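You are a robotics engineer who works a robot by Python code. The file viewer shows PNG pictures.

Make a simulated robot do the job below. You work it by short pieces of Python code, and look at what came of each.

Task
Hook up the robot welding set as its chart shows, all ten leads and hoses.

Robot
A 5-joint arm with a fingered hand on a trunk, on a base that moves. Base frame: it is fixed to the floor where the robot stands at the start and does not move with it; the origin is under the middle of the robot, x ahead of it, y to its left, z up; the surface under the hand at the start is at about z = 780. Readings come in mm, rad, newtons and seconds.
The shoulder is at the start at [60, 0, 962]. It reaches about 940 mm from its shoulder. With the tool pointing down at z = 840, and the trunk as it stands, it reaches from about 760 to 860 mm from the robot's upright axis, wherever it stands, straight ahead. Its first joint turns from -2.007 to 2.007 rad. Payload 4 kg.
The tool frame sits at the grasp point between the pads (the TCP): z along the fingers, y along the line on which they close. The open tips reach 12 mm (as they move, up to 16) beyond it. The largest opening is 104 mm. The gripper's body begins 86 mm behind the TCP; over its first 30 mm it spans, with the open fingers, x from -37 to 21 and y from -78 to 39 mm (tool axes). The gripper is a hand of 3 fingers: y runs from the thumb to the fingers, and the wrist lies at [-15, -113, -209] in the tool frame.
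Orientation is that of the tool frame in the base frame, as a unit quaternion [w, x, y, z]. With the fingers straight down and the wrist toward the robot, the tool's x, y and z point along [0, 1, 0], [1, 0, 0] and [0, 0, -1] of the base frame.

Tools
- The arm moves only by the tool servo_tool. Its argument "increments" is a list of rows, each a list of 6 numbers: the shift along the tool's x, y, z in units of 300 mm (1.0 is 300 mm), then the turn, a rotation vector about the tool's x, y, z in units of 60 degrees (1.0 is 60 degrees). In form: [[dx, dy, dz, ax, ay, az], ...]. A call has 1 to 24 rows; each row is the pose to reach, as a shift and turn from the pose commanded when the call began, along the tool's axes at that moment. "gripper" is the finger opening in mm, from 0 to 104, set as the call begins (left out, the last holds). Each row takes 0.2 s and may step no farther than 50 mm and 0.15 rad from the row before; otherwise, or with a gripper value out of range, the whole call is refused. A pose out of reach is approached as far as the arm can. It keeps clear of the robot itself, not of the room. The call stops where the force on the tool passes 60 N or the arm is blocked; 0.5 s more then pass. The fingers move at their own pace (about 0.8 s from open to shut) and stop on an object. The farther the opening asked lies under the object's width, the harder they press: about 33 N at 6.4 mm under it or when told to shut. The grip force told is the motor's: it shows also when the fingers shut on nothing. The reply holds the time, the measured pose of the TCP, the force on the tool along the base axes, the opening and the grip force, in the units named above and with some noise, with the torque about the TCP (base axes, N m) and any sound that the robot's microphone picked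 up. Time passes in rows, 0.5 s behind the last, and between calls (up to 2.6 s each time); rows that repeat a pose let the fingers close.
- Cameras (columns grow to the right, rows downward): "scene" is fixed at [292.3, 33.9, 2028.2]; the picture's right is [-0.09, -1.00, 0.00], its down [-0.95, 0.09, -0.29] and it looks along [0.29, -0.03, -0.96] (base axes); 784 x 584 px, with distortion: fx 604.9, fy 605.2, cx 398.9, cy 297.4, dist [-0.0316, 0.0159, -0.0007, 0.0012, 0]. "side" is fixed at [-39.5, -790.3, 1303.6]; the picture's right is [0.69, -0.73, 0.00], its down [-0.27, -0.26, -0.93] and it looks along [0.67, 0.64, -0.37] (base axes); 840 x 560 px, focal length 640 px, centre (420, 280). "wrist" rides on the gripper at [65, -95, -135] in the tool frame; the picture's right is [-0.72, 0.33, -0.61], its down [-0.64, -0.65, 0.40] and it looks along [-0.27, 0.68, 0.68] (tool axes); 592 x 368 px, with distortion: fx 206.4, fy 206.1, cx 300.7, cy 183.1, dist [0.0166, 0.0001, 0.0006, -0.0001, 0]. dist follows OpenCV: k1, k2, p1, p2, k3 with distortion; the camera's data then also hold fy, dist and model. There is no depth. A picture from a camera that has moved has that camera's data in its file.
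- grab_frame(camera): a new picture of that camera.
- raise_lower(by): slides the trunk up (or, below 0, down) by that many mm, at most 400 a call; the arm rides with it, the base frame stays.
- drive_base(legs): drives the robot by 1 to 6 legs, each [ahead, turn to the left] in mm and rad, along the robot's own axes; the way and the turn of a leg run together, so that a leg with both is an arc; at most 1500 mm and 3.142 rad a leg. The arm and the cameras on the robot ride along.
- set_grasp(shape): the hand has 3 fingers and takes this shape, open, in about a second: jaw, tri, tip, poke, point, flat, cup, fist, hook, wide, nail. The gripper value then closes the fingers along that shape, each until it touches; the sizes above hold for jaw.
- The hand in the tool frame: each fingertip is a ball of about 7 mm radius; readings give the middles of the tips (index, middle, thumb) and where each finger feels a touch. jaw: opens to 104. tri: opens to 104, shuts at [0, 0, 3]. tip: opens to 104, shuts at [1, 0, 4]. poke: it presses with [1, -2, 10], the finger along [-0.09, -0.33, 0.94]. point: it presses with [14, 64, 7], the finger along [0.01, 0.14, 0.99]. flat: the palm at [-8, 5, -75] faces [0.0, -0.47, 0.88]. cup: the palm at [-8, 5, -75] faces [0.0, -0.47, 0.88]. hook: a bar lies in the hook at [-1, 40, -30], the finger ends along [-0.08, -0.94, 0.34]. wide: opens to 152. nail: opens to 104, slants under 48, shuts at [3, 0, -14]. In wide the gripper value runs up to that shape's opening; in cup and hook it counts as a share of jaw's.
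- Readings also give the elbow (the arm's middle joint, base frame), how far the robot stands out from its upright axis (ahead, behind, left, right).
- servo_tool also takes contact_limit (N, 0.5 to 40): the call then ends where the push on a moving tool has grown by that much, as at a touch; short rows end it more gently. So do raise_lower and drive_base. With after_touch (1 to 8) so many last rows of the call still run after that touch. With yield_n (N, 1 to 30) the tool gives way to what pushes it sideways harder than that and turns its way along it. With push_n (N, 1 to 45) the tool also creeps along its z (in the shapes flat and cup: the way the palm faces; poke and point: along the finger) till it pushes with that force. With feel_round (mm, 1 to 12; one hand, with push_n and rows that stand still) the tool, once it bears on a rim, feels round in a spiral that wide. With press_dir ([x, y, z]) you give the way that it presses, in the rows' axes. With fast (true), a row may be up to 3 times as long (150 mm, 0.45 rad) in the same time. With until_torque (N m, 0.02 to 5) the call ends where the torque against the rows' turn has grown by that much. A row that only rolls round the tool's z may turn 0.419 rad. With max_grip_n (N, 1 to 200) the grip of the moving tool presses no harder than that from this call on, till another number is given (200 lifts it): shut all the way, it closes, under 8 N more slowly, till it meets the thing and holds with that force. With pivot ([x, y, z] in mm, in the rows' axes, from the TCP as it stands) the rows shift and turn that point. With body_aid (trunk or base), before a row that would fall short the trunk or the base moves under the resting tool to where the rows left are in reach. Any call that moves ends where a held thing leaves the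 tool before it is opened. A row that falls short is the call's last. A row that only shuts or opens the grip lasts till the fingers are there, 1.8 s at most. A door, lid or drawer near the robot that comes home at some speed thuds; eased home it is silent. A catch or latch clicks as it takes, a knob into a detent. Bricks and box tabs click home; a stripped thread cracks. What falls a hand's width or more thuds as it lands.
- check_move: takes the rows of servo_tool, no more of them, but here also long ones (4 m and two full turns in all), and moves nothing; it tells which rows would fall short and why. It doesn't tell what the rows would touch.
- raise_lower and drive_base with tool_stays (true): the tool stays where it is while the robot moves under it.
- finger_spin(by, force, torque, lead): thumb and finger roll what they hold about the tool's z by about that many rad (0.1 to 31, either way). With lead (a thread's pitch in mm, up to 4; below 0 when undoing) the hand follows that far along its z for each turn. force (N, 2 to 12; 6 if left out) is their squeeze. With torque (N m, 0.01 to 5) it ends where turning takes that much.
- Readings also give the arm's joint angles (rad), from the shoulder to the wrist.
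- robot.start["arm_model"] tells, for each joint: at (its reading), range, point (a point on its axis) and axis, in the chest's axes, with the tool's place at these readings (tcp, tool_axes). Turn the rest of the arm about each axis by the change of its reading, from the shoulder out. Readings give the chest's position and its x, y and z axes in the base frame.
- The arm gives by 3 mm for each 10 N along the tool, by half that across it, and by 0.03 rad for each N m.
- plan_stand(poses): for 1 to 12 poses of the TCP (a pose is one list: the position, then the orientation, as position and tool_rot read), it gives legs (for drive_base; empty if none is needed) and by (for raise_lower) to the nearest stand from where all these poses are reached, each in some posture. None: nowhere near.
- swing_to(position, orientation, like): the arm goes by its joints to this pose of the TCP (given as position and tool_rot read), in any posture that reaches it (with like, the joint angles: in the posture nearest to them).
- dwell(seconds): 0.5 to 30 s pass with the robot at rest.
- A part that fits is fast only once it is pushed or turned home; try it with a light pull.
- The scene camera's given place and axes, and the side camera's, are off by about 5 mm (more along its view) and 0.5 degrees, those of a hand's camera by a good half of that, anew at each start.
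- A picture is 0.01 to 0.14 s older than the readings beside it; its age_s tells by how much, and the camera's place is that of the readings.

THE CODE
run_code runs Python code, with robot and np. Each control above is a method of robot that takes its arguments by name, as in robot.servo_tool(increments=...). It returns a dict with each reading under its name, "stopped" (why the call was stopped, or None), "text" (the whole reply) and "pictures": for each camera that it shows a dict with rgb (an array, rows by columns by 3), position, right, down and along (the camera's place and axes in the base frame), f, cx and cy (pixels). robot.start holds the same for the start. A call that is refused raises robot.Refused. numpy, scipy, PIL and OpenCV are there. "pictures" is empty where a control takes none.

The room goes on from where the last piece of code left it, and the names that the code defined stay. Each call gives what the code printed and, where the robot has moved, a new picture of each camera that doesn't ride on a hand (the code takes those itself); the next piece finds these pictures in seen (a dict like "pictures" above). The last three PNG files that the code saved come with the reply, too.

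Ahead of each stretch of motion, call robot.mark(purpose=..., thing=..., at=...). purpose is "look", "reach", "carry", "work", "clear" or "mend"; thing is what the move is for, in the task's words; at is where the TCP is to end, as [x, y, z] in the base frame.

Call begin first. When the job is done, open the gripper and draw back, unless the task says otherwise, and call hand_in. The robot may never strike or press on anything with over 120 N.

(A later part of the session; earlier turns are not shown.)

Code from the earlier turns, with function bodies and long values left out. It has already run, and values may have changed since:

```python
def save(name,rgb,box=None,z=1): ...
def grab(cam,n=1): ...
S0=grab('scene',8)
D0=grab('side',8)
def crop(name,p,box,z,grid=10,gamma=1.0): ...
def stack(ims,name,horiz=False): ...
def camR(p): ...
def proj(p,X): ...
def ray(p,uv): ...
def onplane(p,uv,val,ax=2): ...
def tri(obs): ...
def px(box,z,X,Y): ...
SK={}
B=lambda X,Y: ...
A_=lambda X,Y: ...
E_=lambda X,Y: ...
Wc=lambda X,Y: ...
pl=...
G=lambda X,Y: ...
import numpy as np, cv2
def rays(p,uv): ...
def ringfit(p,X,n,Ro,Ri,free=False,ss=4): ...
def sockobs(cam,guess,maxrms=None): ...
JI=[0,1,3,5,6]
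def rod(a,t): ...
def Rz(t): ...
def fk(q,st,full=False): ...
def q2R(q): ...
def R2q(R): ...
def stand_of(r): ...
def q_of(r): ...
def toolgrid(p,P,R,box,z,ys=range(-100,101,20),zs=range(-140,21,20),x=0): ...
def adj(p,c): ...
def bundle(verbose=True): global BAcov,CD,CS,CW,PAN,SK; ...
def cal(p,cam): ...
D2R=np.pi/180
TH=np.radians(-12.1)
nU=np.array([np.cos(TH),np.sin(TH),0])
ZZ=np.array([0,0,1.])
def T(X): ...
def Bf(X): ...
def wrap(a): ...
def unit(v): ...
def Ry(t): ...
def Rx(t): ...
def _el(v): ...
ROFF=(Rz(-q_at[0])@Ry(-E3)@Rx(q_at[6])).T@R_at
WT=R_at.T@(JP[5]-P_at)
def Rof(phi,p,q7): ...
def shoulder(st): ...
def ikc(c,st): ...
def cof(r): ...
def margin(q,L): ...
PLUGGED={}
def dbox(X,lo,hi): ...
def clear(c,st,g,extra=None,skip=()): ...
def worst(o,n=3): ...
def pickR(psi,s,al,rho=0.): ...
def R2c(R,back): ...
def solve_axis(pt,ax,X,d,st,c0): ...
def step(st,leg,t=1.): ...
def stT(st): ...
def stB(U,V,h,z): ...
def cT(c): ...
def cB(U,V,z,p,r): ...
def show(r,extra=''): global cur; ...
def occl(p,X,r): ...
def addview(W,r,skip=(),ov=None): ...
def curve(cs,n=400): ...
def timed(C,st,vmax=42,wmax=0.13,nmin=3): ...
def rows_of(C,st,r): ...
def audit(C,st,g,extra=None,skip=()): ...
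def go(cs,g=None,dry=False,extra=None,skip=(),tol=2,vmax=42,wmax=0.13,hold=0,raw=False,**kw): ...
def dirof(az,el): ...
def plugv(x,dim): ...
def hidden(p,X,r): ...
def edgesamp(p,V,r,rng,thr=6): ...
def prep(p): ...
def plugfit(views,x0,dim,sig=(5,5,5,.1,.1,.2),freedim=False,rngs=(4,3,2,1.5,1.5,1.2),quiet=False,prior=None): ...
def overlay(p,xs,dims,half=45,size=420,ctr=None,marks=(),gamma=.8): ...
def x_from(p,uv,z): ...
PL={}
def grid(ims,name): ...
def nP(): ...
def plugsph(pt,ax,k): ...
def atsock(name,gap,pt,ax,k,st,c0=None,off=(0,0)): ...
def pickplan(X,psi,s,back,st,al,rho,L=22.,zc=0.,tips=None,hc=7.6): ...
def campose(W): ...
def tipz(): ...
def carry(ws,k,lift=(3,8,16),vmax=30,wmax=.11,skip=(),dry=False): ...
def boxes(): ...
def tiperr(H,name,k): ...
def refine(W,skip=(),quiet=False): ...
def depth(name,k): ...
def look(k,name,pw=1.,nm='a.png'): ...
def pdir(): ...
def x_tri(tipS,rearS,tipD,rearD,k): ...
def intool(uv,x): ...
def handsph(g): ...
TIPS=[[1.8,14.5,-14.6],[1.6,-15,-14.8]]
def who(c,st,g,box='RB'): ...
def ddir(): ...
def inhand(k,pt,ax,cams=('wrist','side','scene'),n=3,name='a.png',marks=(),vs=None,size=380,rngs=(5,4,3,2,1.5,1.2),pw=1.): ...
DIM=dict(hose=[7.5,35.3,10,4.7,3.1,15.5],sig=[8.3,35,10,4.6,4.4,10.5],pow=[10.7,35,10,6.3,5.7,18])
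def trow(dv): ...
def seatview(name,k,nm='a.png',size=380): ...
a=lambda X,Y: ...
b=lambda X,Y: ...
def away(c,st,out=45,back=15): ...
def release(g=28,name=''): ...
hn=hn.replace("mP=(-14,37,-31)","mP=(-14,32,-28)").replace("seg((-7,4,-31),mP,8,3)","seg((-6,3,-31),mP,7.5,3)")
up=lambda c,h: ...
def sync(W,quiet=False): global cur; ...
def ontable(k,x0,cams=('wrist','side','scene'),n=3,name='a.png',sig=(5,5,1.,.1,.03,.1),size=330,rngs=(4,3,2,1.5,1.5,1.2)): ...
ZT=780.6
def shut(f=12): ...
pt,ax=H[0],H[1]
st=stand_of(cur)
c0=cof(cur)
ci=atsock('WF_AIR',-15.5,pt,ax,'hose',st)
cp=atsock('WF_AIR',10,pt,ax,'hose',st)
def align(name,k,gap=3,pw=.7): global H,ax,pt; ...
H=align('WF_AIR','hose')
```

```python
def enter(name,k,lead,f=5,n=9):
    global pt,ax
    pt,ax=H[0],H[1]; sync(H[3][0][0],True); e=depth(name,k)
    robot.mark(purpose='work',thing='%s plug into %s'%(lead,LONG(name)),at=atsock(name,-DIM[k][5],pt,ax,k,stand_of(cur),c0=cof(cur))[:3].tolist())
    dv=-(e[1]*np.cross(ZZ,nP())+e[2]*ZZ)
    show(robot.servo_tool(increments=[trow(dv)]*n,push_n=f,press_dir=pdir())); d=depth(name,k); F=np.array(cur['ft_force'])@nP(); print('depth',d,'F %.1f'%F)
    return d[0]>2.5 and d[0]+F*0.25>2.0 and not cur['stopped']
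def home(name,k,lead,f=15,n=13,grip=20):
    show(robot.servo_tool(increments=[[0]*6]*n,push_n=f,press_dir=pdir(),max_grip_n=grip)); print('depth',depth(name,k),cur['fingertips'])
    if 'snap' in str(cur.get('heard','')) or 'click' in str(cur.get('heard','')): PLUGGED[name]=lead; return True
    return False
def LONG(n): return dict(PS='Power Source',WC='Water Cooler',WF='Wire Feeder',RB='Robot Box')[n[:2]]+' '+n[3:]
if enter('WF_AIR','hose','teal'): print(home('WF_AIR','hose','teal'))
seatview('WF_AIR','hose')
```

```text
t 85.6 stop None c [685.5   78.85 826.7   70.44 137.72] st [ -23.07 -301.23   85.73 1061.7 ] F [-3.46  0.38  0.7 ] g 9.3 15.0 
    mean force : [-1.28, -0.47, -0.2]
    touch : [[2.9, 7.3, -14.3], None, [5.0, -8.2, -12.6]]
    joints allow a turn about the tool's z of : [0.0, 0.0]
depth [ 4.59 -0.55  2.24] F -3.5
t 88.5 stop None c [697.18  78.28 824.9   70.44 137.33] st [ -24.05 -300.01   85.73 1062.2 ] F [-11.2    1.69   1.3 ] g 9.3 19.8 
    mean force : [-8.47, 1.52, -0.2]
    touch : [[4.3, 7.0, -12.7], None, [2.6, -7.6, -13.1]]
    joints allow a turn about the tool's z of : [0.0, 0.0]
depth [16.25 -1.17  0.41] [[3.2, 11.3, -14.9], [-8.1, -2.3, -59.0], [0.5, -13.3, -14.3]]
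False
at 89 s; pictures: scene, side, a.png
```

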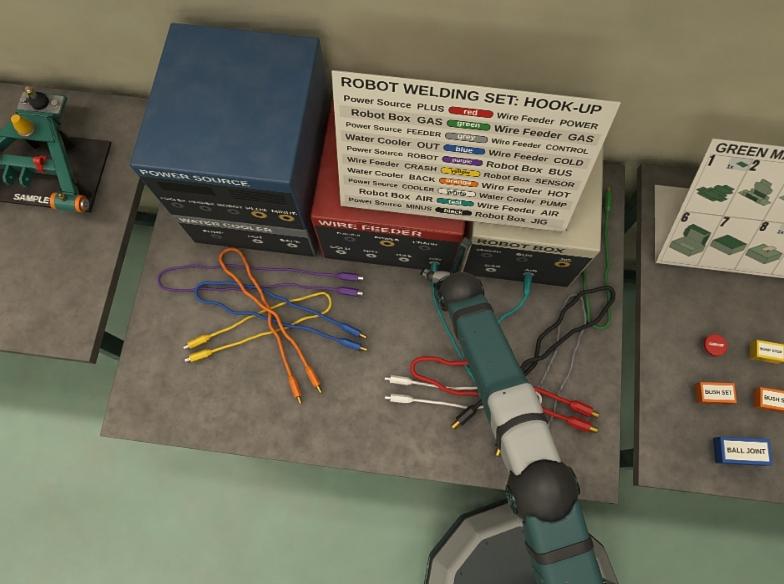

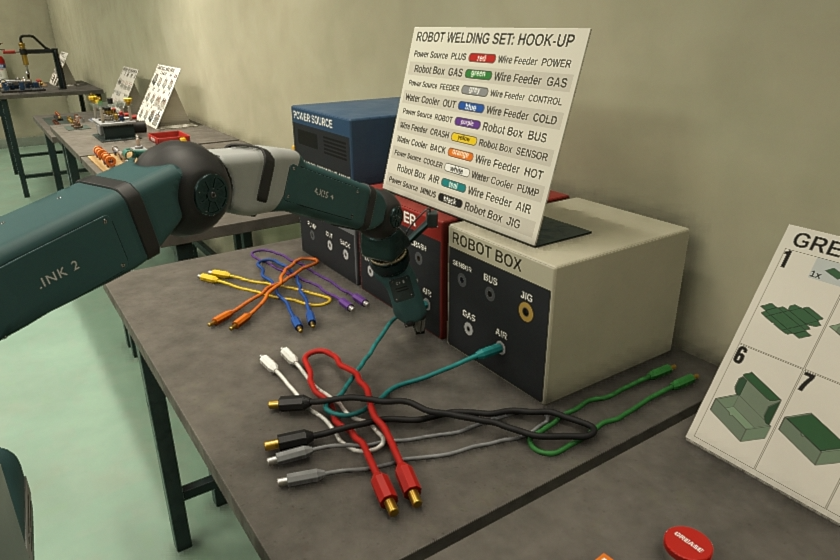

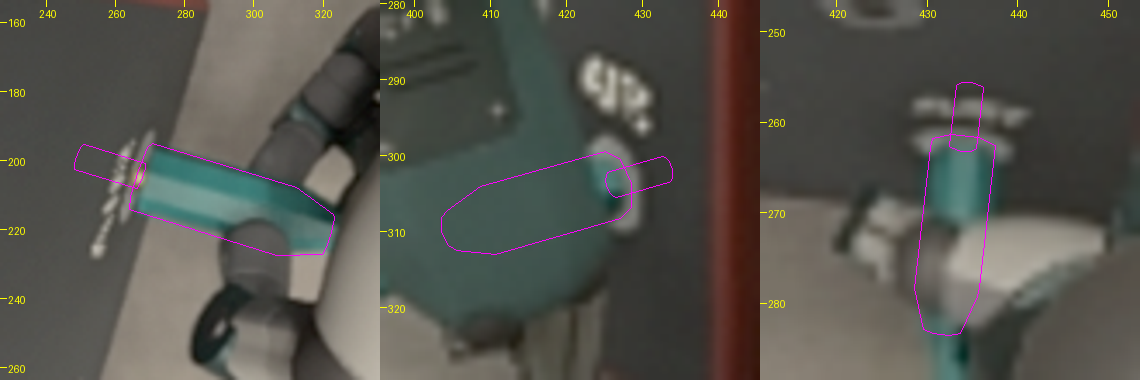

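```python
print(home('WF_AIR','hose','teal',f=17,n=5))
seatview('WF_AIR','hose')
```

```text
t 89.7 stop None c [698.67  77.99 824.8   70.61 137.2 ] st [ -24.16 -301.87   85.73 1062.5 ] F [-16.66   2.36   0.8 ] g 9.5 19.7 
    mean force : [-12.66, 3.67, 0.86]
    touch : [[3.6, 7.2, -12.1], None, [3.7, -7.6, -13.1]]
    joints allow a turn about the tool's z of : [0.0, 0.0]
    heard : snap
depth [17.8  -1.29  0.28] [[3.2, 11.3, -14.9], [-8.1, -2.3, -59.0], [2.0, -13.3, -15.5]]
True
at 90 s; pictures: scene, side, a.png
```

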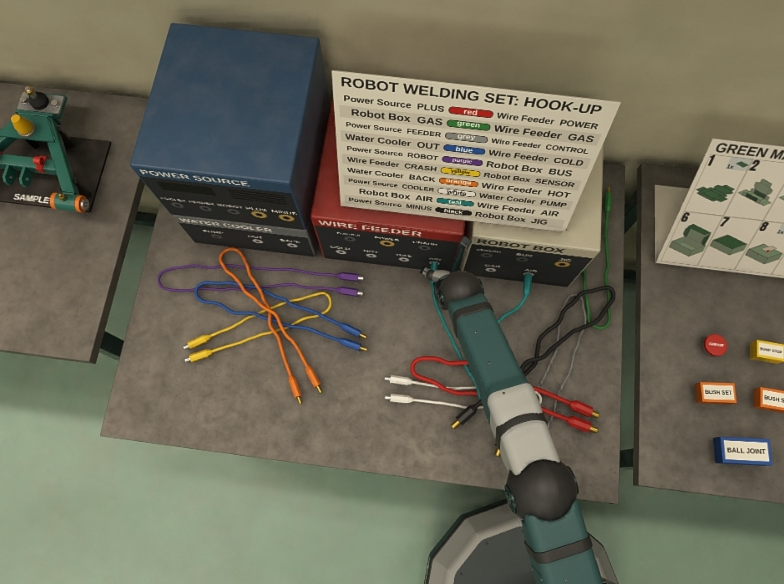

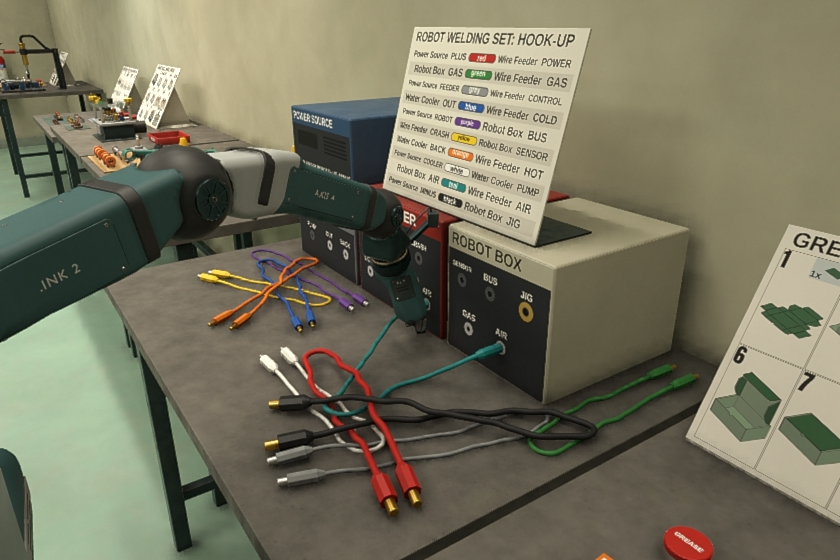

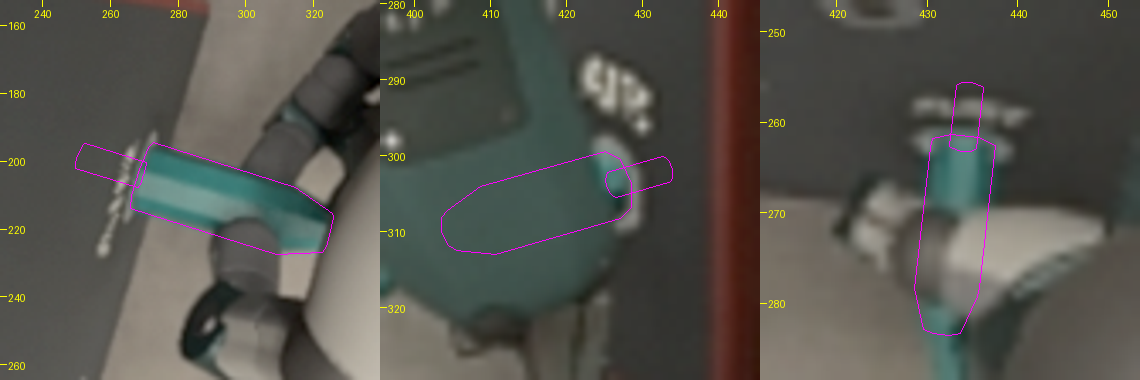

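```python
sp=r'''
def up(c,h): return c+np.r_[ZZ*h,0,0]
def stand_for(x,s,back,al,Ub,h,z=None,mis=0.,L=28):
    z=stand_of(cur)[3] if z is None else z
    R=pickR(x[3]+mis*D2R,s,al*D2R); phi,p,q7=R2c(R,back); G=x[:3]-dirof(x[3],0)*L
    W=T(G+R@(WT-np.mean(TIPS,0))); f=phi-TH; Us=Ub+60*np.cos(h*D2R); Vs=W[1]-(W[0]-Us)*np.tan(f)
    return stB(Ub,Vs-60*np.sin(h*D2R),h,z)
def fake(c,st,g=10):
    q,R,L=ikc(c,st); j=np.zeros(7); j[JI]=q
    return {'position':c[:3],'tool_rot':R2q(R),'gripper_width':g,'fingertips':handsph(g)[:3,:3],'joint angles':j,'chest position':[st[0],st[1],st[3]],'chest axes':[[0,0,0]],'robot x, y, heading':[0,0,st[2]]}
def judge(x,k,s,back,al,st,sock=None,L=28,g=28,aleff=None):
    cg,e,pt,ax,hz=pickplan(np.r_[x[:2],ZT+DIM[k][0]],x[3],s,back,st,al*D2R,0,L=L,hc=8.8); q,R,Lr=ikc(cg,st); o,m=clear(cg,st,g); o.pop('tips'); o.pop('table')
    print('st',stT(st),'pick mis %.1f phi %.0f reach %.0f marg %.2f'%(np.degrees(e),np.degrees(st[2]-q[0]-TH),Lr,m),worst(o,2),'q7 %.0f'%np.degrees(q[4]))
    if sock: judge_ins(sock,k,s,st,al if aleff is None else aleff,L)
    return cg
def judge_ins(sock,k,s,st,al,L=28):
    ax=unit([s*np.cos(al*D2R),-.08,np.sin(al*D2R)]); pt=np.array([2.5,-1.3,-15])+ax*L
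    ci=atsock(sock,-DIM[k][5],pt,ax,k,st); q,R,Lr=ikc(ci,st); o,m=clear(ci,st,10,skip=(sock,)); o.pop('tips')
    r=fake(atsock(sock,3,pt,ax,k,st),st); X=SK[sock]-nP()*np.array([[4],[9],[14],[19],[25]])
    vis={n:int((~hidden(cal(p,n),X,r)).sum()) for p,n in((D0,'side'),(S0,'scene'))}; y=R[:,1]
    print('   ins',sock,'phi %.0f roll %.0f reach %.0f marg %.2f'%(np.degrees(st[2]-q[0]-TH),np.degrees(np.arcsin(-y[2])),Lr,m),worst(o,3),vis)
LEGS=[(330,372,655,700),(330,372,-320,-275),(330,372,-480,-420),(330,372,790,850)]
def baseclear(st):
    u,v=stT(st)[:2]; return min(np.hypot(max(a-u,0,u-b),max(c-v,0,v-d)) for a,b,c,d in LEGS)
def route(goal,mode='arc'):
    st=stand_of(cur); d=goal[:2]-st[:2]; L=np.linalg.norm(d); legs=[]
    if L>8:
        b=wrap(np.arctan2(d[1],d[0])-st[2]); sg=1
        if abs(b)>np.pi/2: b=wrap(b-np.pi); sg=-1
        if mode=='arc': legs=[[sg*L/np.sinc(b/np.pi),2*b]]
        else: legs=[[0,b],[sg*L,0]]
    s2=st
    for l in legs: s2=step(s2,l)
    w=wrap(goal[2]-s2[2])
    if abs(w)>2.5*D2R: legs.append([0,w])
    return [[float(a),float(b)] for a,b in legs]
def sweepcheck(legs,q,g,extra=None):
    st=stand_of(cur); w={}; bc=1e9; um=-1e9; tr=[]
    for l in legs:
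        for t in np.linspace(0,1,13):
            s=step(st,l,t); P,R=fk(q,s); M=Rz(-(s[2]-q[0]))@R@ROFF.T; c=np.r_[P,np.arctan2(-M[2,0],M[0,0]),q[4]]
            for k,v in clear(c,s,g,extra)[0].items(): w[k]=min(w.get(k,1e9),v)
            bc=min(bc,baseclear(s)); um=max(um,stT(s)[0])
        st=step(st,l); tr.append(T(P).round().tolist())
    print('drive',np.round(legs,2).tolist(),'->',stT(st),'legs clear %.0f maxU %.0f'%(bc,um),worst(w,3),'tcp',tr); return min(w.values()),bc,um
def c_of_q(q,st):
    P,R=fk(q,st); M=Rz(-(st[2]-q[0]))@R@ROFF.T; return np.r_[P,np.arctan2(-M[2,0],M[0,0]),q[4]]
def drive(legs,extra=None,tol=15,**kw):
    m,bc,um=sweepcheck(legs,ikc(cof(cur),stand_of(cur))[0],cur['gripper_width'],extra); assert m>tol and bc>338 and um<100,'unsafe drive'
    return show(robot.drive_base(legs=legs,**kw))
def release(g=28,name=''):
    robot.mark(purpose='clear',thing=name,at=away(cof(cur),stand_of(cur))[:3].tolist())
    F=max(0,-np.array(cur['ft_force'])@nP()); dv=-nP()*min(6,F*0.35)
    show(robot.servo_tool(increments=[trow(dv)]*2,gripper=g))
'''
exec(sp)
S=grab('scene',4); D=grab('side',4); Sc=cal(S,'scene'); Dc=cal(D,'side')
for n in('orange1','orange2','blue1','blue2'):
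    x=x_from(Sc,pl[n],788.7); PL[n]=plugfit([(Dc,cur),(Sc,cur)],x,DIM['hose'],sig=(2,2,.7,.05,.02,.1),rngs=(1.5,1.2,1.2))
for Ub,h in((30,65),(0,65)):
  for mis in(-6,0,6):
    judge(PL['orange2'],'hose',1,True,32,stand_for(PL['orange2'],1,True,32,Ub,h,mis=mis),'WC_BACK',L=30,aleff=27)
```

```text
fit face [413.68 317.84 789.06] az -151.1 el -1.2 roll 13 n [60, 64] med 0.62 sd [0.23 0.2  0.18] [0.42 0.47] 
  fit face [440.32 281.43 789.11] az -144.0 el -3.1 roll 19 n [57, 63] med 0.57 sd [0.23 0.21 0.18] [0.38 0.49] 
  fit face [560.39 209.82 789.29] az -108.7 el -3.4 roll -7 n [41, 62] med 0.30 sd [0.21 0.25 0.33] [0.3  0.72] 
  fit face [532.03 204.72 789.12] az -101.7 el -2.2 roll -5 n [47, 62] med 0.33 sd [0.2  0.27 0.3 ] [0.3  0.64] 
st [  30.    466.66   65.   1062.5 ] pick mis -5.8 phi -25 reach 636 marg 0.32 [('WF', 53.5), ('PS', 72.9)] q7 -134
   ins WC_BACK phi -15 roll 36 reach 563 marg 0.56 [('PS', 7.1), ('WF', 35.8), ('table', 35.8)] {'side': 5, 'scene': 5}
st [  30.    415.61   65.   1062.5 ] pick mis 0.2 phi -19 reach 614 marg 0.39 [('WF', 50.3), ('PS', 61.8)] q7 -134
   ins WC_BACK phi -11 roll 38 reach 553 marg 0.64 [('PS', 7.2), ('table', 35.0), ('WF', 35.7)] {'side': 5, 'scene': 5}
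st [  30.    368.45   65.   1062.5 ] pick mis 6.2 phi -13 reach 598 marg 0.44 [('WF', 48.9), ('PS', 53.9)] q7 -134
   ins WC_BACK phi -6 roll 39 reach 547 marg 0.71 [('PS', 7.2), ('table', 34.3), ('WF', 35.7)] {'side': 5, 'scene': 5}
st [  -0.    480.58   65.   1062.5 ] pick mis -5.8 phi -25 reach 668 marg 0.18 [('WF', 53.5), ('PS', 73.0)] q7 -134
   ins WC_BACK phi -16 roll 36 reach 595 marg 0.55 [('PS', 7.1), ('WF', 35.8), ('table', 35.9)] {'side': 5, 'scene': 5}
st [  -0.    425.88   65.   1062.5 ] pick mis 0.2 phi -19 reach 645 marg 0.28 [('WF', 50.3), ('PS', 61.8)] q7 -134
   ins WC_BACK phi -11 roll 38 reach 584 marg 0.63 [('PS', 7.2), ('table', 35.1), ('WF', 35.7)] {'side': 5, 'scene': 5}
st [  -0.    375.32   65.   1062.5 ] pick mis 6.2 phi -13 reach 628 marg 0.34 [('WF', 48.9), ('PS', 53.9)] q7 -134
   ins WC_BACK phi -7 roll 39 reach 577 marg 0.71 [('PS', 7.2), ('table', 34.4), ('WF', 35.7)] {'side': 5, 'scene': 5}
at 90 s; pictures: none, as the robot has not moved
```

```python
def leave(name,lead,nxt_st,nxt_c,legs,hov=150,mid=None,wmax=.148,thing='',g=28):
    """let go, draw back, and take the joints for the hover over the next plug"""
    release(g,'%s plug in %s'%(lead,LONG(name))); c0=cof(cur); st=stand_of(cur)
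    q=ikc(up(nxt_c,hov),nxt_st)[0]; c1=c_of_q(q,st)
    robot.mark(purpose='reach',thing=thing,at=nxt_c[:3].tolist())
    w1=away(c0,st,55,20); w2=w1+np.r_[-nU*70+ZZ*50,0,0] if mid is None else mid
    return go([away(c0,st,25,5),w1,w2,c1],skip=(name,),wmax=wmax)
x=PL['orange2']; goal=stand_for(x,1,True,32,15,70); cg=judge(x,'hose',1,True,32,goal,L=30); legs=route(goal)
sweepcheck(legs,ikc(up(cg,150),goal)[0],28)
leave('WF_AIR','teal',goal,cg,legs,thing='orange hose, first plug')
drive(route(goal))
st=stand_of(cur); cg=judge(x,'hose',1,True,32,st,L=30)
go([up(cg,24)]); print(cur['fingertips'])
x=ontable('hose',x,rngs=(3,2,1.5,1.2))
```

```text
st [  15.    420.39   70.   1062.5 ] pick mis 0.2 phi -19 reach 634 marg 0.32 [('WF', 50.3), ('PS', 61.8)] q7 -134
drive [[723.37, 0.04], [0.0, -0.32]] -> [  15.    420.39   70.   1062.5 ] legs clear 351 maxU 15 [('PS', 33.7), ('WF', 83.3), ('chart', 91.8)] tcp [[476.0, 439.0, 926.0], [459.0, 295.0, 926.0]]
t 90.7 stop None c [697.1   78.67 825.4   70.43 137.54] st [ -21.82 -300.86   85.61 1061.3 ] F [0.29 0.06 0.3 ] g 30.6 0.1 
    joints allow a turn about the tool's z of : [0.0, 0.0]
rows 35 clear [('RB', 16.8), ('WF', 19.4), ('table', 36.2), ('tips', 41.1)] margin 0.11
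t 94.9 stop None c [ 529.96 -129.69  916.9   103.28    4.24] st [ -22.01 -300.9    85.61 1061.3 ] F [ 0.9   0.09 -0.4 ] g 28.1 0.1 
    joints allow a turn about the tool's z of : [0.0, 0.0]
t 98.8 stop None c [ 439.45 -303.32  923.9   137.45 -133.92] st [ -21.8  -300.96   85.61 1061.3 ] F [-0.47  1.23  0.4 ] g 28.1 0.1 
    joints allow a turn about the tool's z of : [0.0, 0.0]
   err [-0.27 -1.7  -0.96  0.09  0.01]
drive [[722.37, 0.05], [0.0, -0.32]] -> [  15.    420.39   70.   1061.3 ] legs clear 349 maxU 15 [('PS', 33.8), ('WF', 81.2), ('chart', 89.8)] tcp [[476.0, 442.0, 924.0], [459.0, 294.0, 924.0]]
t 103.9 stop None c [ 457.82  305.56  924.    137.52 -133.94] st [  12.18  422.64   71.23 1062.1 ] F [-0.64 -0.34  0.5 ] g 28.1 0.0 
st [  12.18  422.64   71.23 1062.1 ] pick mis 0.1 phi -19 reach 639 marg 0.30 [('WF', 50.4), ('PS', 62.0)] q7 -134
rows 6 clear [('tips', 25.8), ('table', 26.1), ('WF', 50.4), ('PS', 57.8)] margin 0.14
t 105.5 stop None c [ 459.39  295.87  797.7   137.33 -133.93] st [  12.06  422.72   71.23 1062.1 ] F [ 0.38  1.1  -0.5 ] g 28.1 0.1 
    joints allow a turn about the tool's z of : [0.0, 0.0]
   err [ 0.08  0.35 -2.36 -0.04 -0.01]
[[1.6, 22.2, -12.9], [-9.5, -3.7, -47.9], [2.0, -22.5, -15.4]]
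  fit face [442.48 282.29 787.45] az -143.6 el -1.9 roll 27 n [110, 54, 61] med 0.91 sd [0.13 0.11 0.23] [0.34 0.57] 
  sync [ 0.99  0.66 -0.09]
at 106 s; pictures: scene, side, a.png
```

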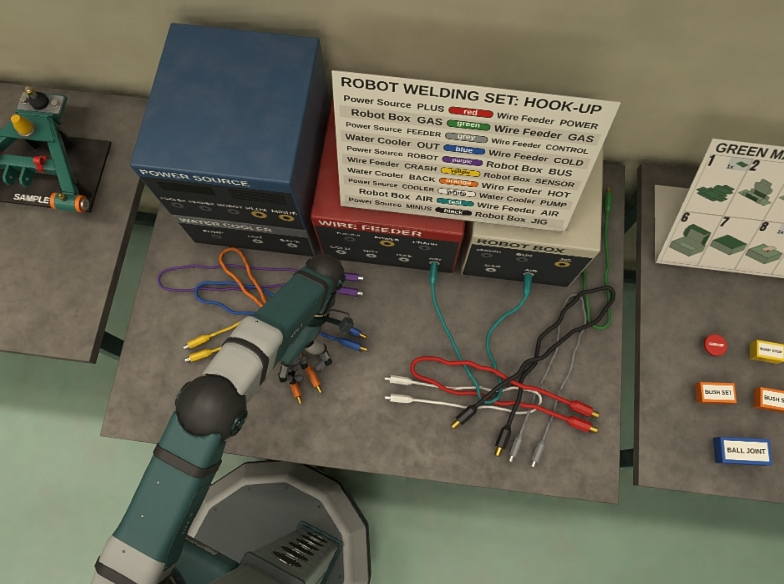

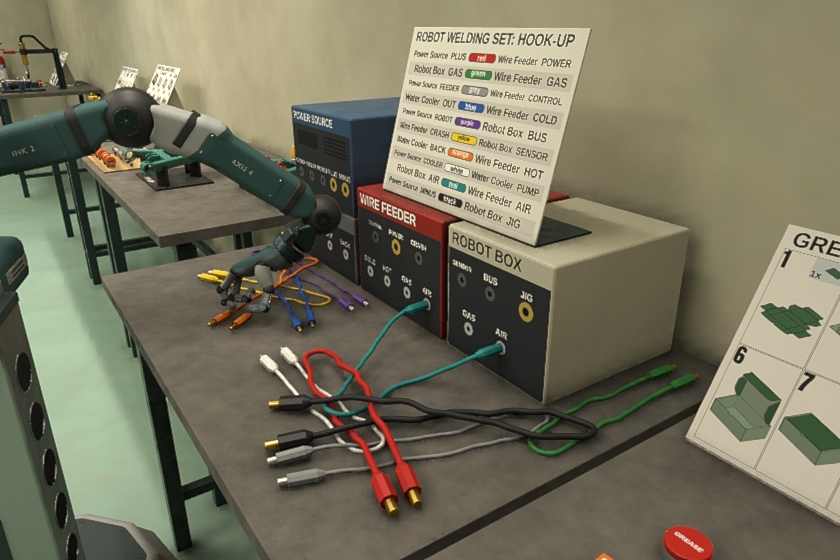

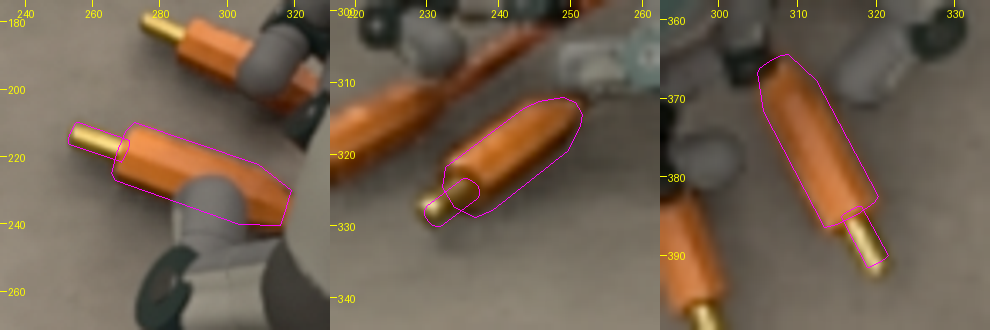

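```python
def grasp(x,k,s,back,al,L=28,dy=0.,rho=0.,f=15,zc=0.,pw=.3,press=True):
    global pt,ax,H,cg
    st=stand_of(cur)
    cg,e,pt,ax,hz=pickplan(np.r_[x[:2],ZT+DIM[k][0]+zc],x[3],s,back,st,al*D2R,rho*D2R,L=L,hc=8.8+zc); print('mis %.1f'%np.degrees(e))
    y=ikc(cg,st)[1][:,1]; cg[:3]+=dy*unit([y[0],y[1],0]); h=cof(cur)[2]-cg[2]
    go([up(cg,v) for v in(h*.85,h*.55,h*.3+1,2.5)] if press else [up(cg,v) for v in(h*.85,h*.55,h*.3,h*.1,0)],raw=True,tol=-2)
    if press: show(robot.servo_tool(increments=[[0]*6]*4,push_n=3,press_dir=ddir()))
    print('tips at',tipz())
    if tipz().max()>12.5+zc: print('NOT DOWN'); return False
    ok=shut(f); H=inhand(k,pt,ax,pw=pw); pt,ax=H[0],H[1]; sync(H[3][0][0],True); return ok
robot.mark(purpose='reach',thing='orange hose, first plug',at=cg[:3].tolist())
grasp(x,'hose',1,True,32,L=31)
```

```text
mis -0.1
rows 4 clear [('tips', 4.3), ('table', 4.6), ('WF', 47.5), ('PS', 58.3)] margin 0.28
t 106.8 stop None c [ 461.08  293.68  784.2   137.67 -134.41] st [  11.74  422.75   71.23 1062.3 ] F [ 2.21  0.17 10.5 ] g 29.3 0.2 
    touch : [[-2.7, 37.7, -12.9], None, None]
    joints allow a turn about the tool's z of : [0.0, 0.0]
   err [-1.07 -3.46  5.64  0.31 -0.48]
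t 107.9 stop None c [ 460.5   295.9   787.    137.65 -134.25] st [  11.86  422.68   71.23 1062.1 ] F [-0.92  0.01  4.8 ] g 26.7 0.1 
    mean force : [-1.02, -0.41, 6.54]
    touch : [[-3.5, 36.7, -12.7], None, None]
    joints allow a turn about the tool's z of : [0.0, 0.0]
tips at [19.19 20.38]
NOT DOWN
at 108 s; pictures: scene, side
```

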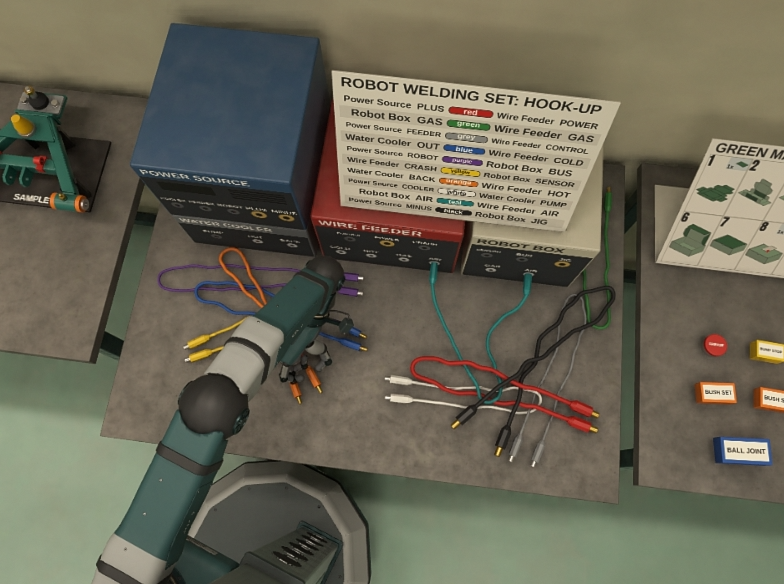

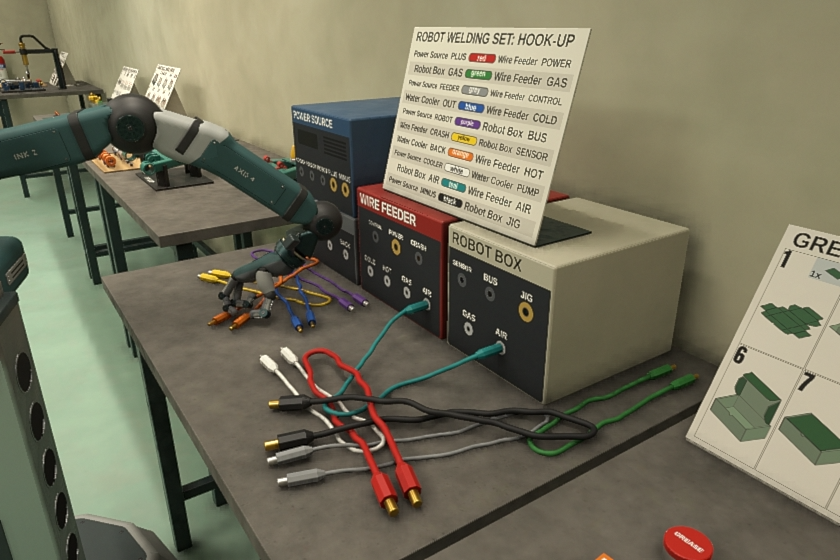

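```python
hn=hn.replace("iD=(4,h+17,-27); iP=(8,h*.7+27,-47)","iD=(3,h+26,-21); iP=(8,h*.7+33,-44)").replace("seg((3,h+12,-21),iD,7.5,2)","seg((2,h+15,-17),iD,7.5,3)"); exec(hn)
c0=cof(cur); y=q2R(cur['tool_rot'])[:,1]; yh=unit([y[0],y[1],0])
robot.mark(purpose='work',thing='slide the orange plug clear of its twin',at=(c0[:3]-yh*26).tolist())
C=[c0+np.r_[ZZ*1.5-yh*v,0,0] for v in(0,4,11,18,24,27)]+[c0+np.r_[-ZZ*2.5-yh*25,0,0]]
go(C,raw=True); print(cur['fingertips'],tipz())
x[:3]-=yh*16; x[4:]=0
x=ontable('hose',x,sig=(5,5,1,.1,.03,.4))
```

```text
rows 7 clear [('tips', 10.1), ('table', 10.3), ('WF', 33.2), ('PS', 60.1)] margin 0.18
t 110.4 stop None c [ 474.71  275.43  782.6   137.39 -134.06] st [  12.08  422.62   71.23 1062.1 ] F [0.59 0.13 0.3 ] g 27.4 0.2 
    joints allow a turn about the tool's z of : [0.0, 0.0]
   err [-0.62 -0.35 -1.9  -0.26  0.18]
[[1.9, 21.3, -14.4], [-9.5, -3.7, -47.9], [2.0, -22.5, -15.4]] [15.25 16.1 ]
  fit face [454.29 265.83 787.62] az -135.4 el 0.6 roll -14 n [130, 44, 54] med 0.82 sd [0.12 0.11 0.19] [0.37 0.57] 
  sync [0.39 0.53 0.33]
at 110 s; pictures: scene, side, a.png
```

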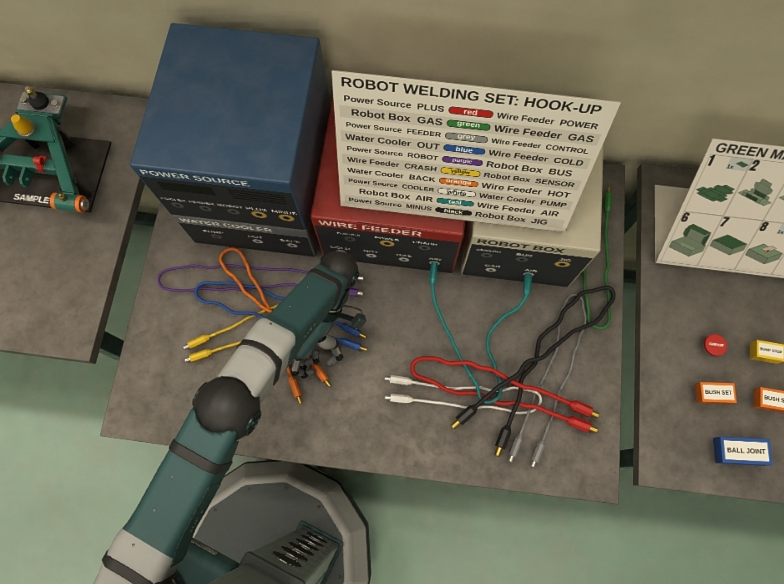

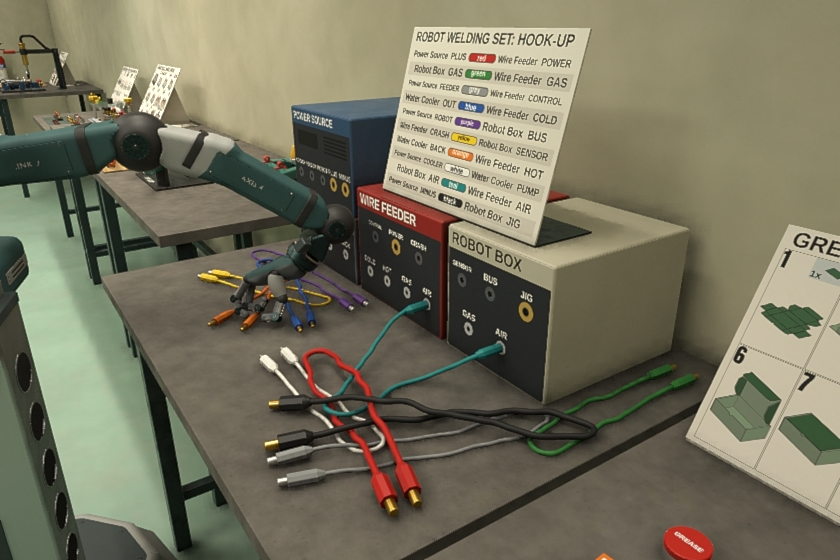

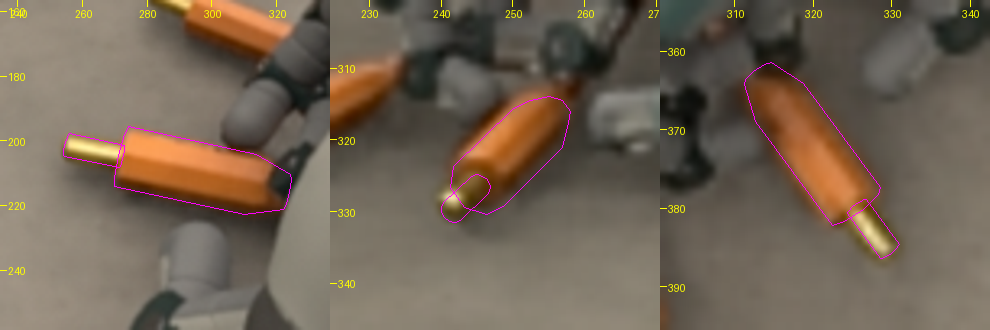

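```python
robot.mark(purpose='reach',thing='orange hose, first plug',at=cof(cur)[:3].tolist())
def grasp(x,k,s,back,al,L=28,dy=0.,rho=0.,f=15,zc=0.,pw=.3,press=True):
    global pt,ax,H,cg
    st=stand_of(cur)
    cg,e,pt,ax,hz=pickplan(np.r_[x[:2],ZT+DIM[k][0]+zc],x[3],s,back,st,al*D2R,rho*D2R,L=L,hc=8.8+zc); print('mis %.1f'%np.degrees(e))
    y=ikc(cg,st)[1][:,1]; cg[:3]+=dy*unit([y[0],y[1],0]); h=cof(cur)[2]-cg[2]; end=2.5 if press else 0
    hs=[end+(h-end)*t for t in((.8,.5,.2,0) if h>12 else (.6,0))]
    go([up(cg,v) for v in hs],raw=True,tol=-2)
    if press: show(robot.servo_tool(increments=[[0]*6]*4,push_n=3,press_dir=ddir()))
    print('tips at',tipz())
    if tipz().max()>12.5+zc: print('NOT DOWN'); return False
    ok=shut(f); H=inhand(k,pt,ax,pw=pw); pt,ax=H[0],H[1]; sync(H[3][0][0],True); return ok
grasp(x,'hose',1,True,30,L=30,dy=-2)
```

```text
mis -8.0
rows 2 clear [('tips', 4.3), ('table', 4.7), ('WF', 42.4), ('PS', 63.5)] margin 0.26
t 111.2 stop None c [ 472.12  282.75  779.    136.22 -136.12] st [  12.3   422.57   71.23 1062.1 ] F [ 0.27  0.16 -0.2 ] g 27.4 0.0 
    joints allow a turn about the tool's z of : [0.0, 0.0]
   err [ 0.14  0.77  0.64 -0.02  0.07]
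t 112.5 stop None c [ 472.7   281.95  775.5   136.04 -136.11] st [  12.04  422.82   71.23 1062.1 ] F [ 0.92 -0.01  1.4 ] g 27.4 0.0 
    mean force : [0.23, 0.27, 0.68]
    touch : [None, [-11.7, 3.5, -23.9], None]
    joints allow a turn about the tool's z of : [0.0, 0.0]
tips at [8.25 9.32]
t 114.0 stop None c [ 472.31  283.3   775.3   136.04 -136.03] st [  12.06  422.72   71.23 1062.1 ] F [ 0.08  0.12 -0.8 ] g 8.8 15.1 
    mean force : [0.46, 0.08, 0.93]
    touch : [[4.5, 5.9, -12.9], None, [5.0, -8.6, -12.7]]
    joints allow a turn about the tool's z of : [0.0, 0.0]
[[4.4, 10.5, -14.3], [-7.8, -4.2, -51.7], [2.5, -14.0, -14.9]] [9.25 8.91]
  fit face [454.15 264.83 788.01] az -136.6 el 1.4 roll -192 n [131, 36, 50] med 1.05 sd [0.12 0.11 0.21] [0.37 0.54] 
  in hand [28.6  -3.66  2.34] [0.871, -0.12, 0.476] offset y,out [1.67 2.82] L 30.2
at 114 s; pictures: scene, side, a.png
```

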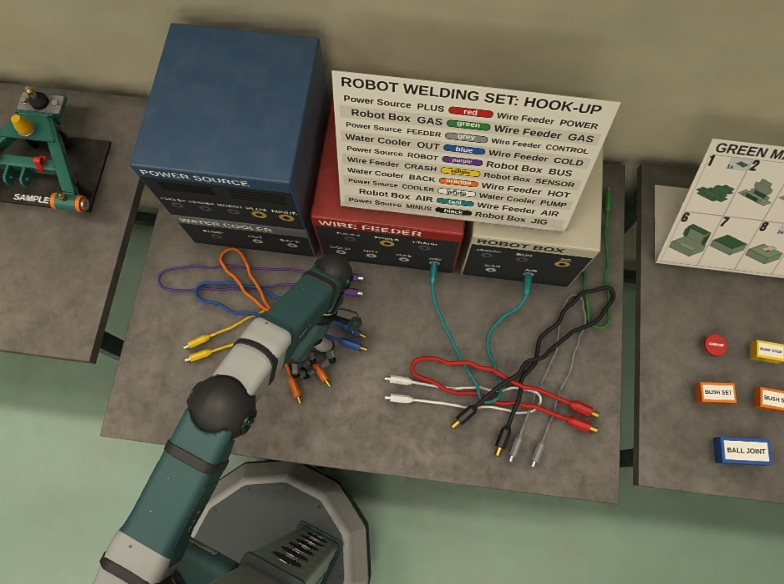

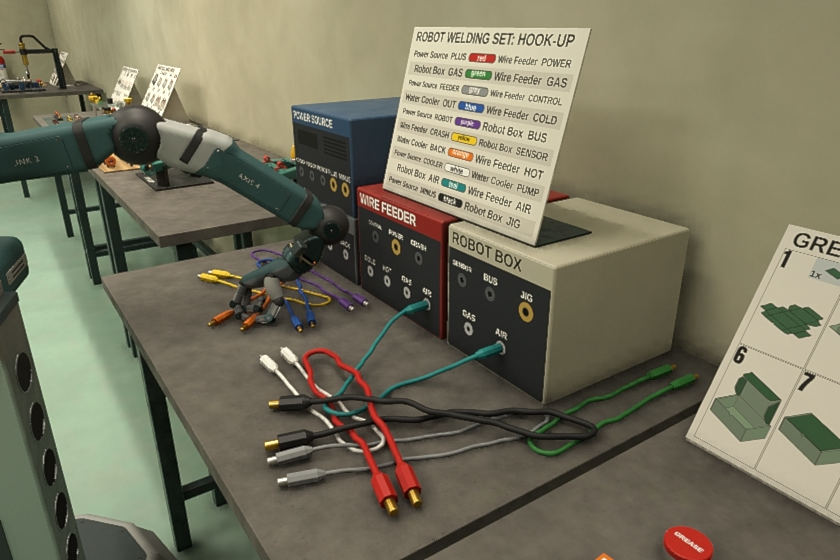

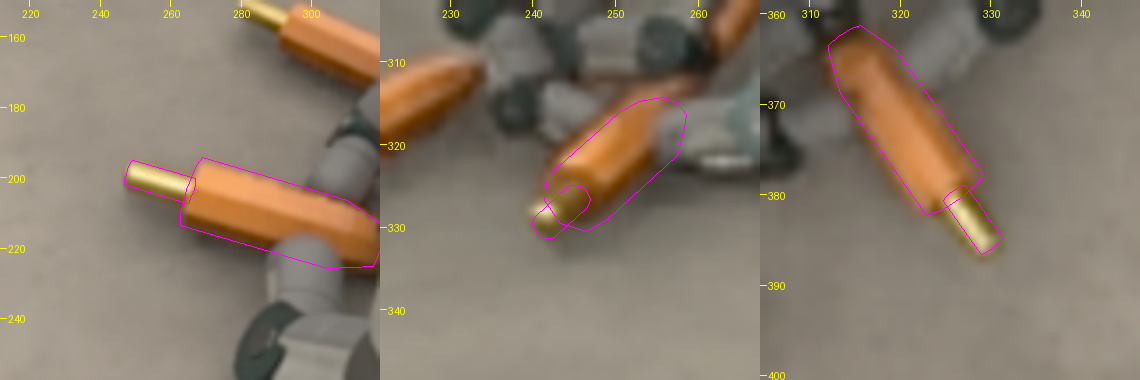

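```python
def nominal(ax,L):
    tp=np.array(cur['fingertips'])[[0,2]].mean(0); return tp+ax*L
pt=nominal(ax,30); st=stand_of(cur); c0=cof(cur)
cp=atsock('WC_BACK',16,pt,ax,'hose',st); print(cT(cp))
robot.mark(purpose='carry',thing='orange hose to Water Cooler BACK',at=cp[:3].tolist())
ws=[c0+np.r_[ZZ*90+nU*5,-.1,.1],cB(530,350,960,105,-70),cB(560,385,960,82,55),cp+np.r_[-nU*60+ZZ*30,0,0],cp]
carry(ws,'hose',vmax=30,wmax=.13); print(cur['fingertips'])
H=look('hose','WC_BACK',pw=0.7)
```

```text
[665.48 382.65 828.19  71.66 101.84]
rows 40 clear [('tips', 4.6), ('table', 4.8), ('PS', 14.3), ('WF', 41.8)] margin 0.26
t 118.5 stop None c [541.06 360.94 960.1   96.77 -23.71] st [  11.94  422.8    71.23 1062.1 ] F [ 0.03  0.82 -0.2 ] g 8.1 15.8 
    touch : [[3.8, 6.3, -13.6], None, [6.9, -9.1, -12.8]]
    joints allow a turn about the tool's z of : [0.0, 0.0]
t 122.8 stop None c [663.65 383.53 826.1   72.01 101.51] st [  12.06  422.72   71.23 1062.1 ] F [ 0.34 -0.13  1.3 ] g 7.4 15.0 
    touch : [[4.7, 6.3, -13.6], None, [3.7, -8.6, -12.4]]
    joints allow a turn about the tool's z of : [0.0, -0.524]
   err [-1.83  0.89 -2.09  0.35 -0.33]
[[4.0, 10.3, -13.1], [-8.2, -3.3, -59.2], [2.5, -14.0, -14.9]]
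  rings ['WC_OUT', 'WC_BACK', 'WF_COLD'] shift [-0.49  1.51 -0.14] [-0.04  0.01  0.04] res 0.15
  fit face [689.66 377.96 840.1 ] az -2.6 el -1.9 roll -150 n [124, 32, 33] med 0.59 sd [0.09 0.04 0.21] [0.15 0.78] 
  in hand [30.31 -6.66 -2.56] [0.88, -0.067, 0.47] offset y,out [-2.93 -2.54] L 29.5
  tip-socket [-18.08   2.11  -1.24] ang [-2.38 -1.87]
at 123 s; pictures: scene, side, a.png
```

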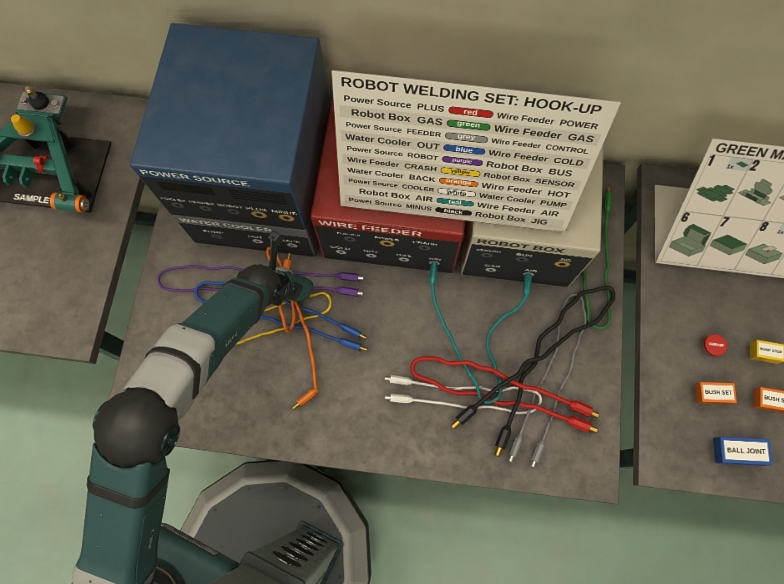

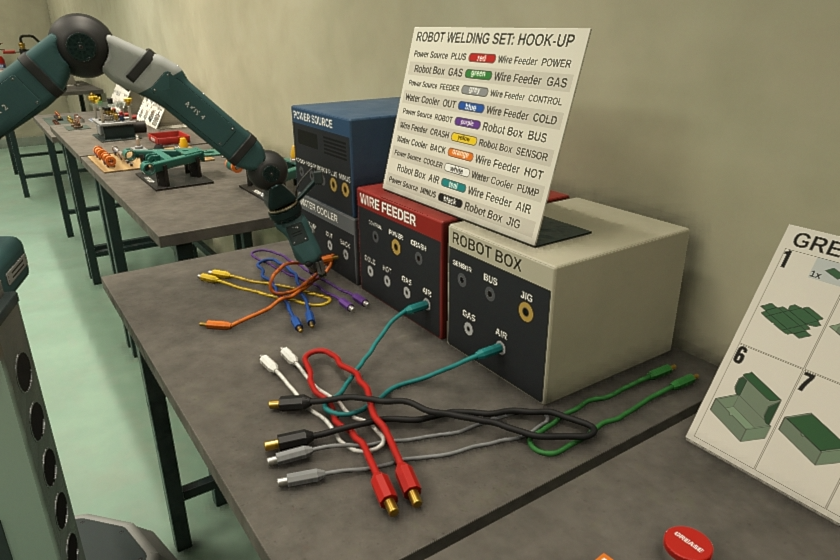

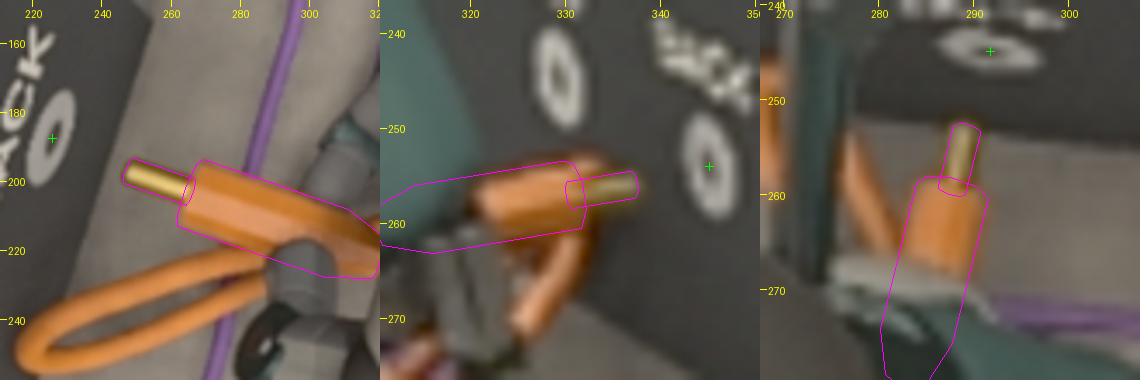

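```python
H=align('WC_BACK','hose',pw=.4)
```

```text
seated: [('PS', 12.1), ('table', 31.0), ('WF', 33.8)] reach 573
rows 5 clear [('PS', 30.6), ('table', 31.1), ('tips', 41.7), ('WF', 51.8)] margin 0.51
t 124.1 stop None c [678.86 379.84 827.3   69.61  99.28] st [  11.96  422.7    71.23 1062.1 ] F [-0.94  0.1   0.1 ] g 7.4 14.7 
    touch : [[3.4, 5.9, -13.9], None, [4.2, -8.9, -13.3]]
    joints allow a turn about the tool's z of : [0.0, -0.349]
   err [ 0.06 -1.56  2.57 -0.43  0.34]
  rings ['WC_OUT', 'WF_COLD'] shift [-1.13  1.56 -0.35] [-0.05  0.03 -0.04] res 0.05
  fit face [705.7  374.29 841.74] az -0.6 el 2.7 roll -150 n [133, 32, 37] med 0.52 sd [0.09 0.04 0.19] [0.12 0.79] 
  in hand [30.29 -6.34 -1.95] [0.893, -0.092, 0.441] offset y,out [-1.79 -1.11] L 29.9
  tip-socket [-2.02 -0.94  1.62] ang [-0.37  2.66]
at 124 s; pictures: scene, side, a.png
```

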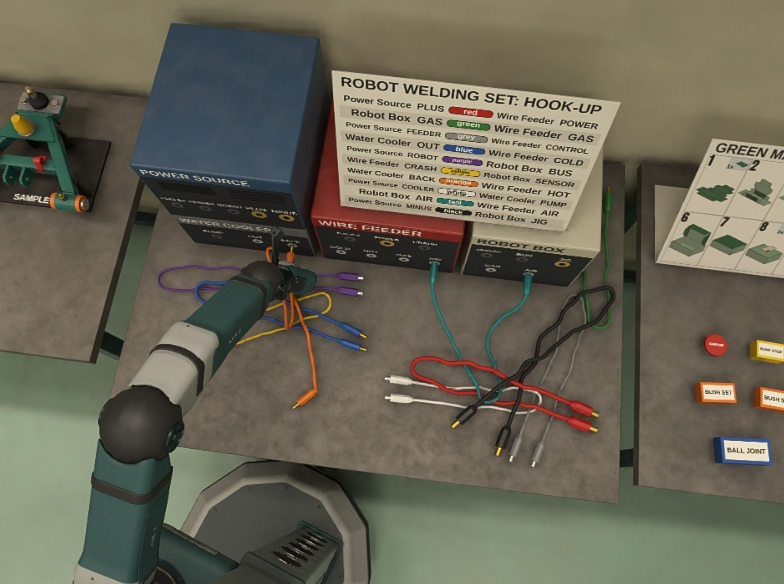

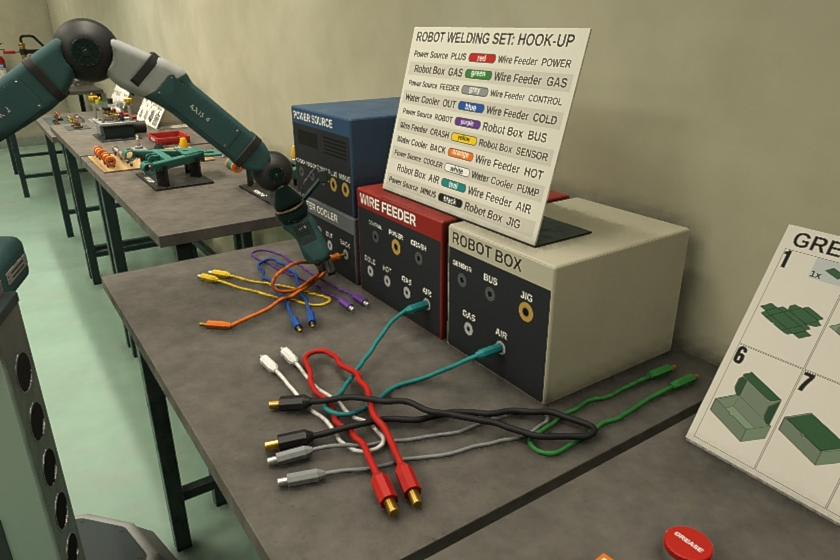

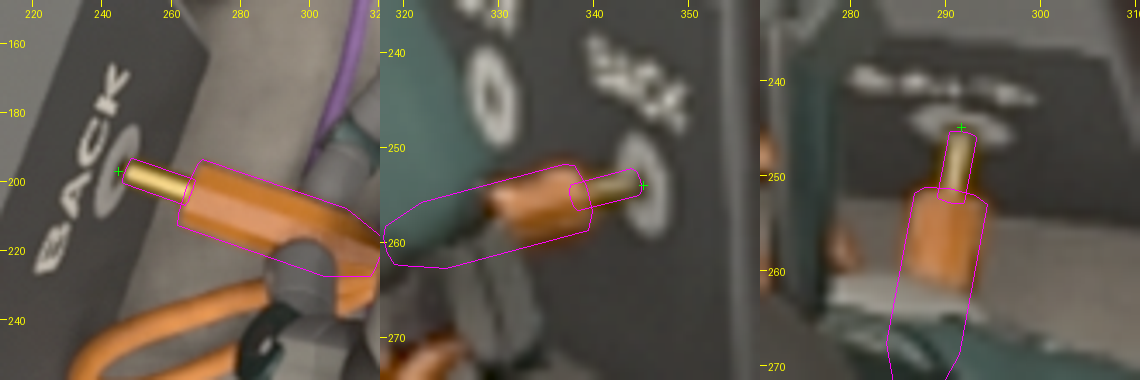

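```python
def enter(name,k,lead,f=5,n=9):
    global pt,ax
    pt,ax=H[0],H[1]; sync(H[3][0][0],True); e=depth(name,k)
    robot.mark(purpose='work',thing='%s plug into %s'%(lead,LONG(name)),at=atsock(name,-DIM[k][5],pt,ax,k,stand_of(cur),c0=cof(cur))[:3].tolist())
    dv=-(e[1]*np.cross(ZZ,nP())+e[2]*ZZ); wait=-nP()*(max(0,e[0]+3.) if np.linalg.norm(dv)>1 else 0)
    show(robot.servo_tool(increments=[trow(dv+wait)]*2+[trow(dv)]*(n-2),push_n=f,press_dir=pdir())); d=depth(name,k); F=np.array(cur['ft_force'])@nP(); print('depth',d,'F %.1f'%F)
    return d[0]>2.5 and d[0]+F*0.25>2.0 and not cur['stopped']
if enter('WC_BACK','hose','orange',n=8): print(home('WC_BACK','hose','orange',f=17,n=13))
seatview('WC_BACK','hose')
```

```text
t 125.9 stop None c [682.63 380.85 825.4   69.67  99.51] st [  10.74  423.15   71.23 1062.3 ] F [-4.74  0.62  1.3 ] g 7.9 15.2 
    mean force : [-4.92, 1.14, 1.1]
    touch : [[3.9, 6.5, -12.5], None, [5.0, -9.2, -12.5]]
    joints allow a turn about the tool's z of : [0.0, -0.349]
depth [ 0.9  -0.83  0.93] F -4.7
at 126 s; pictures: scene, side, a.png
```

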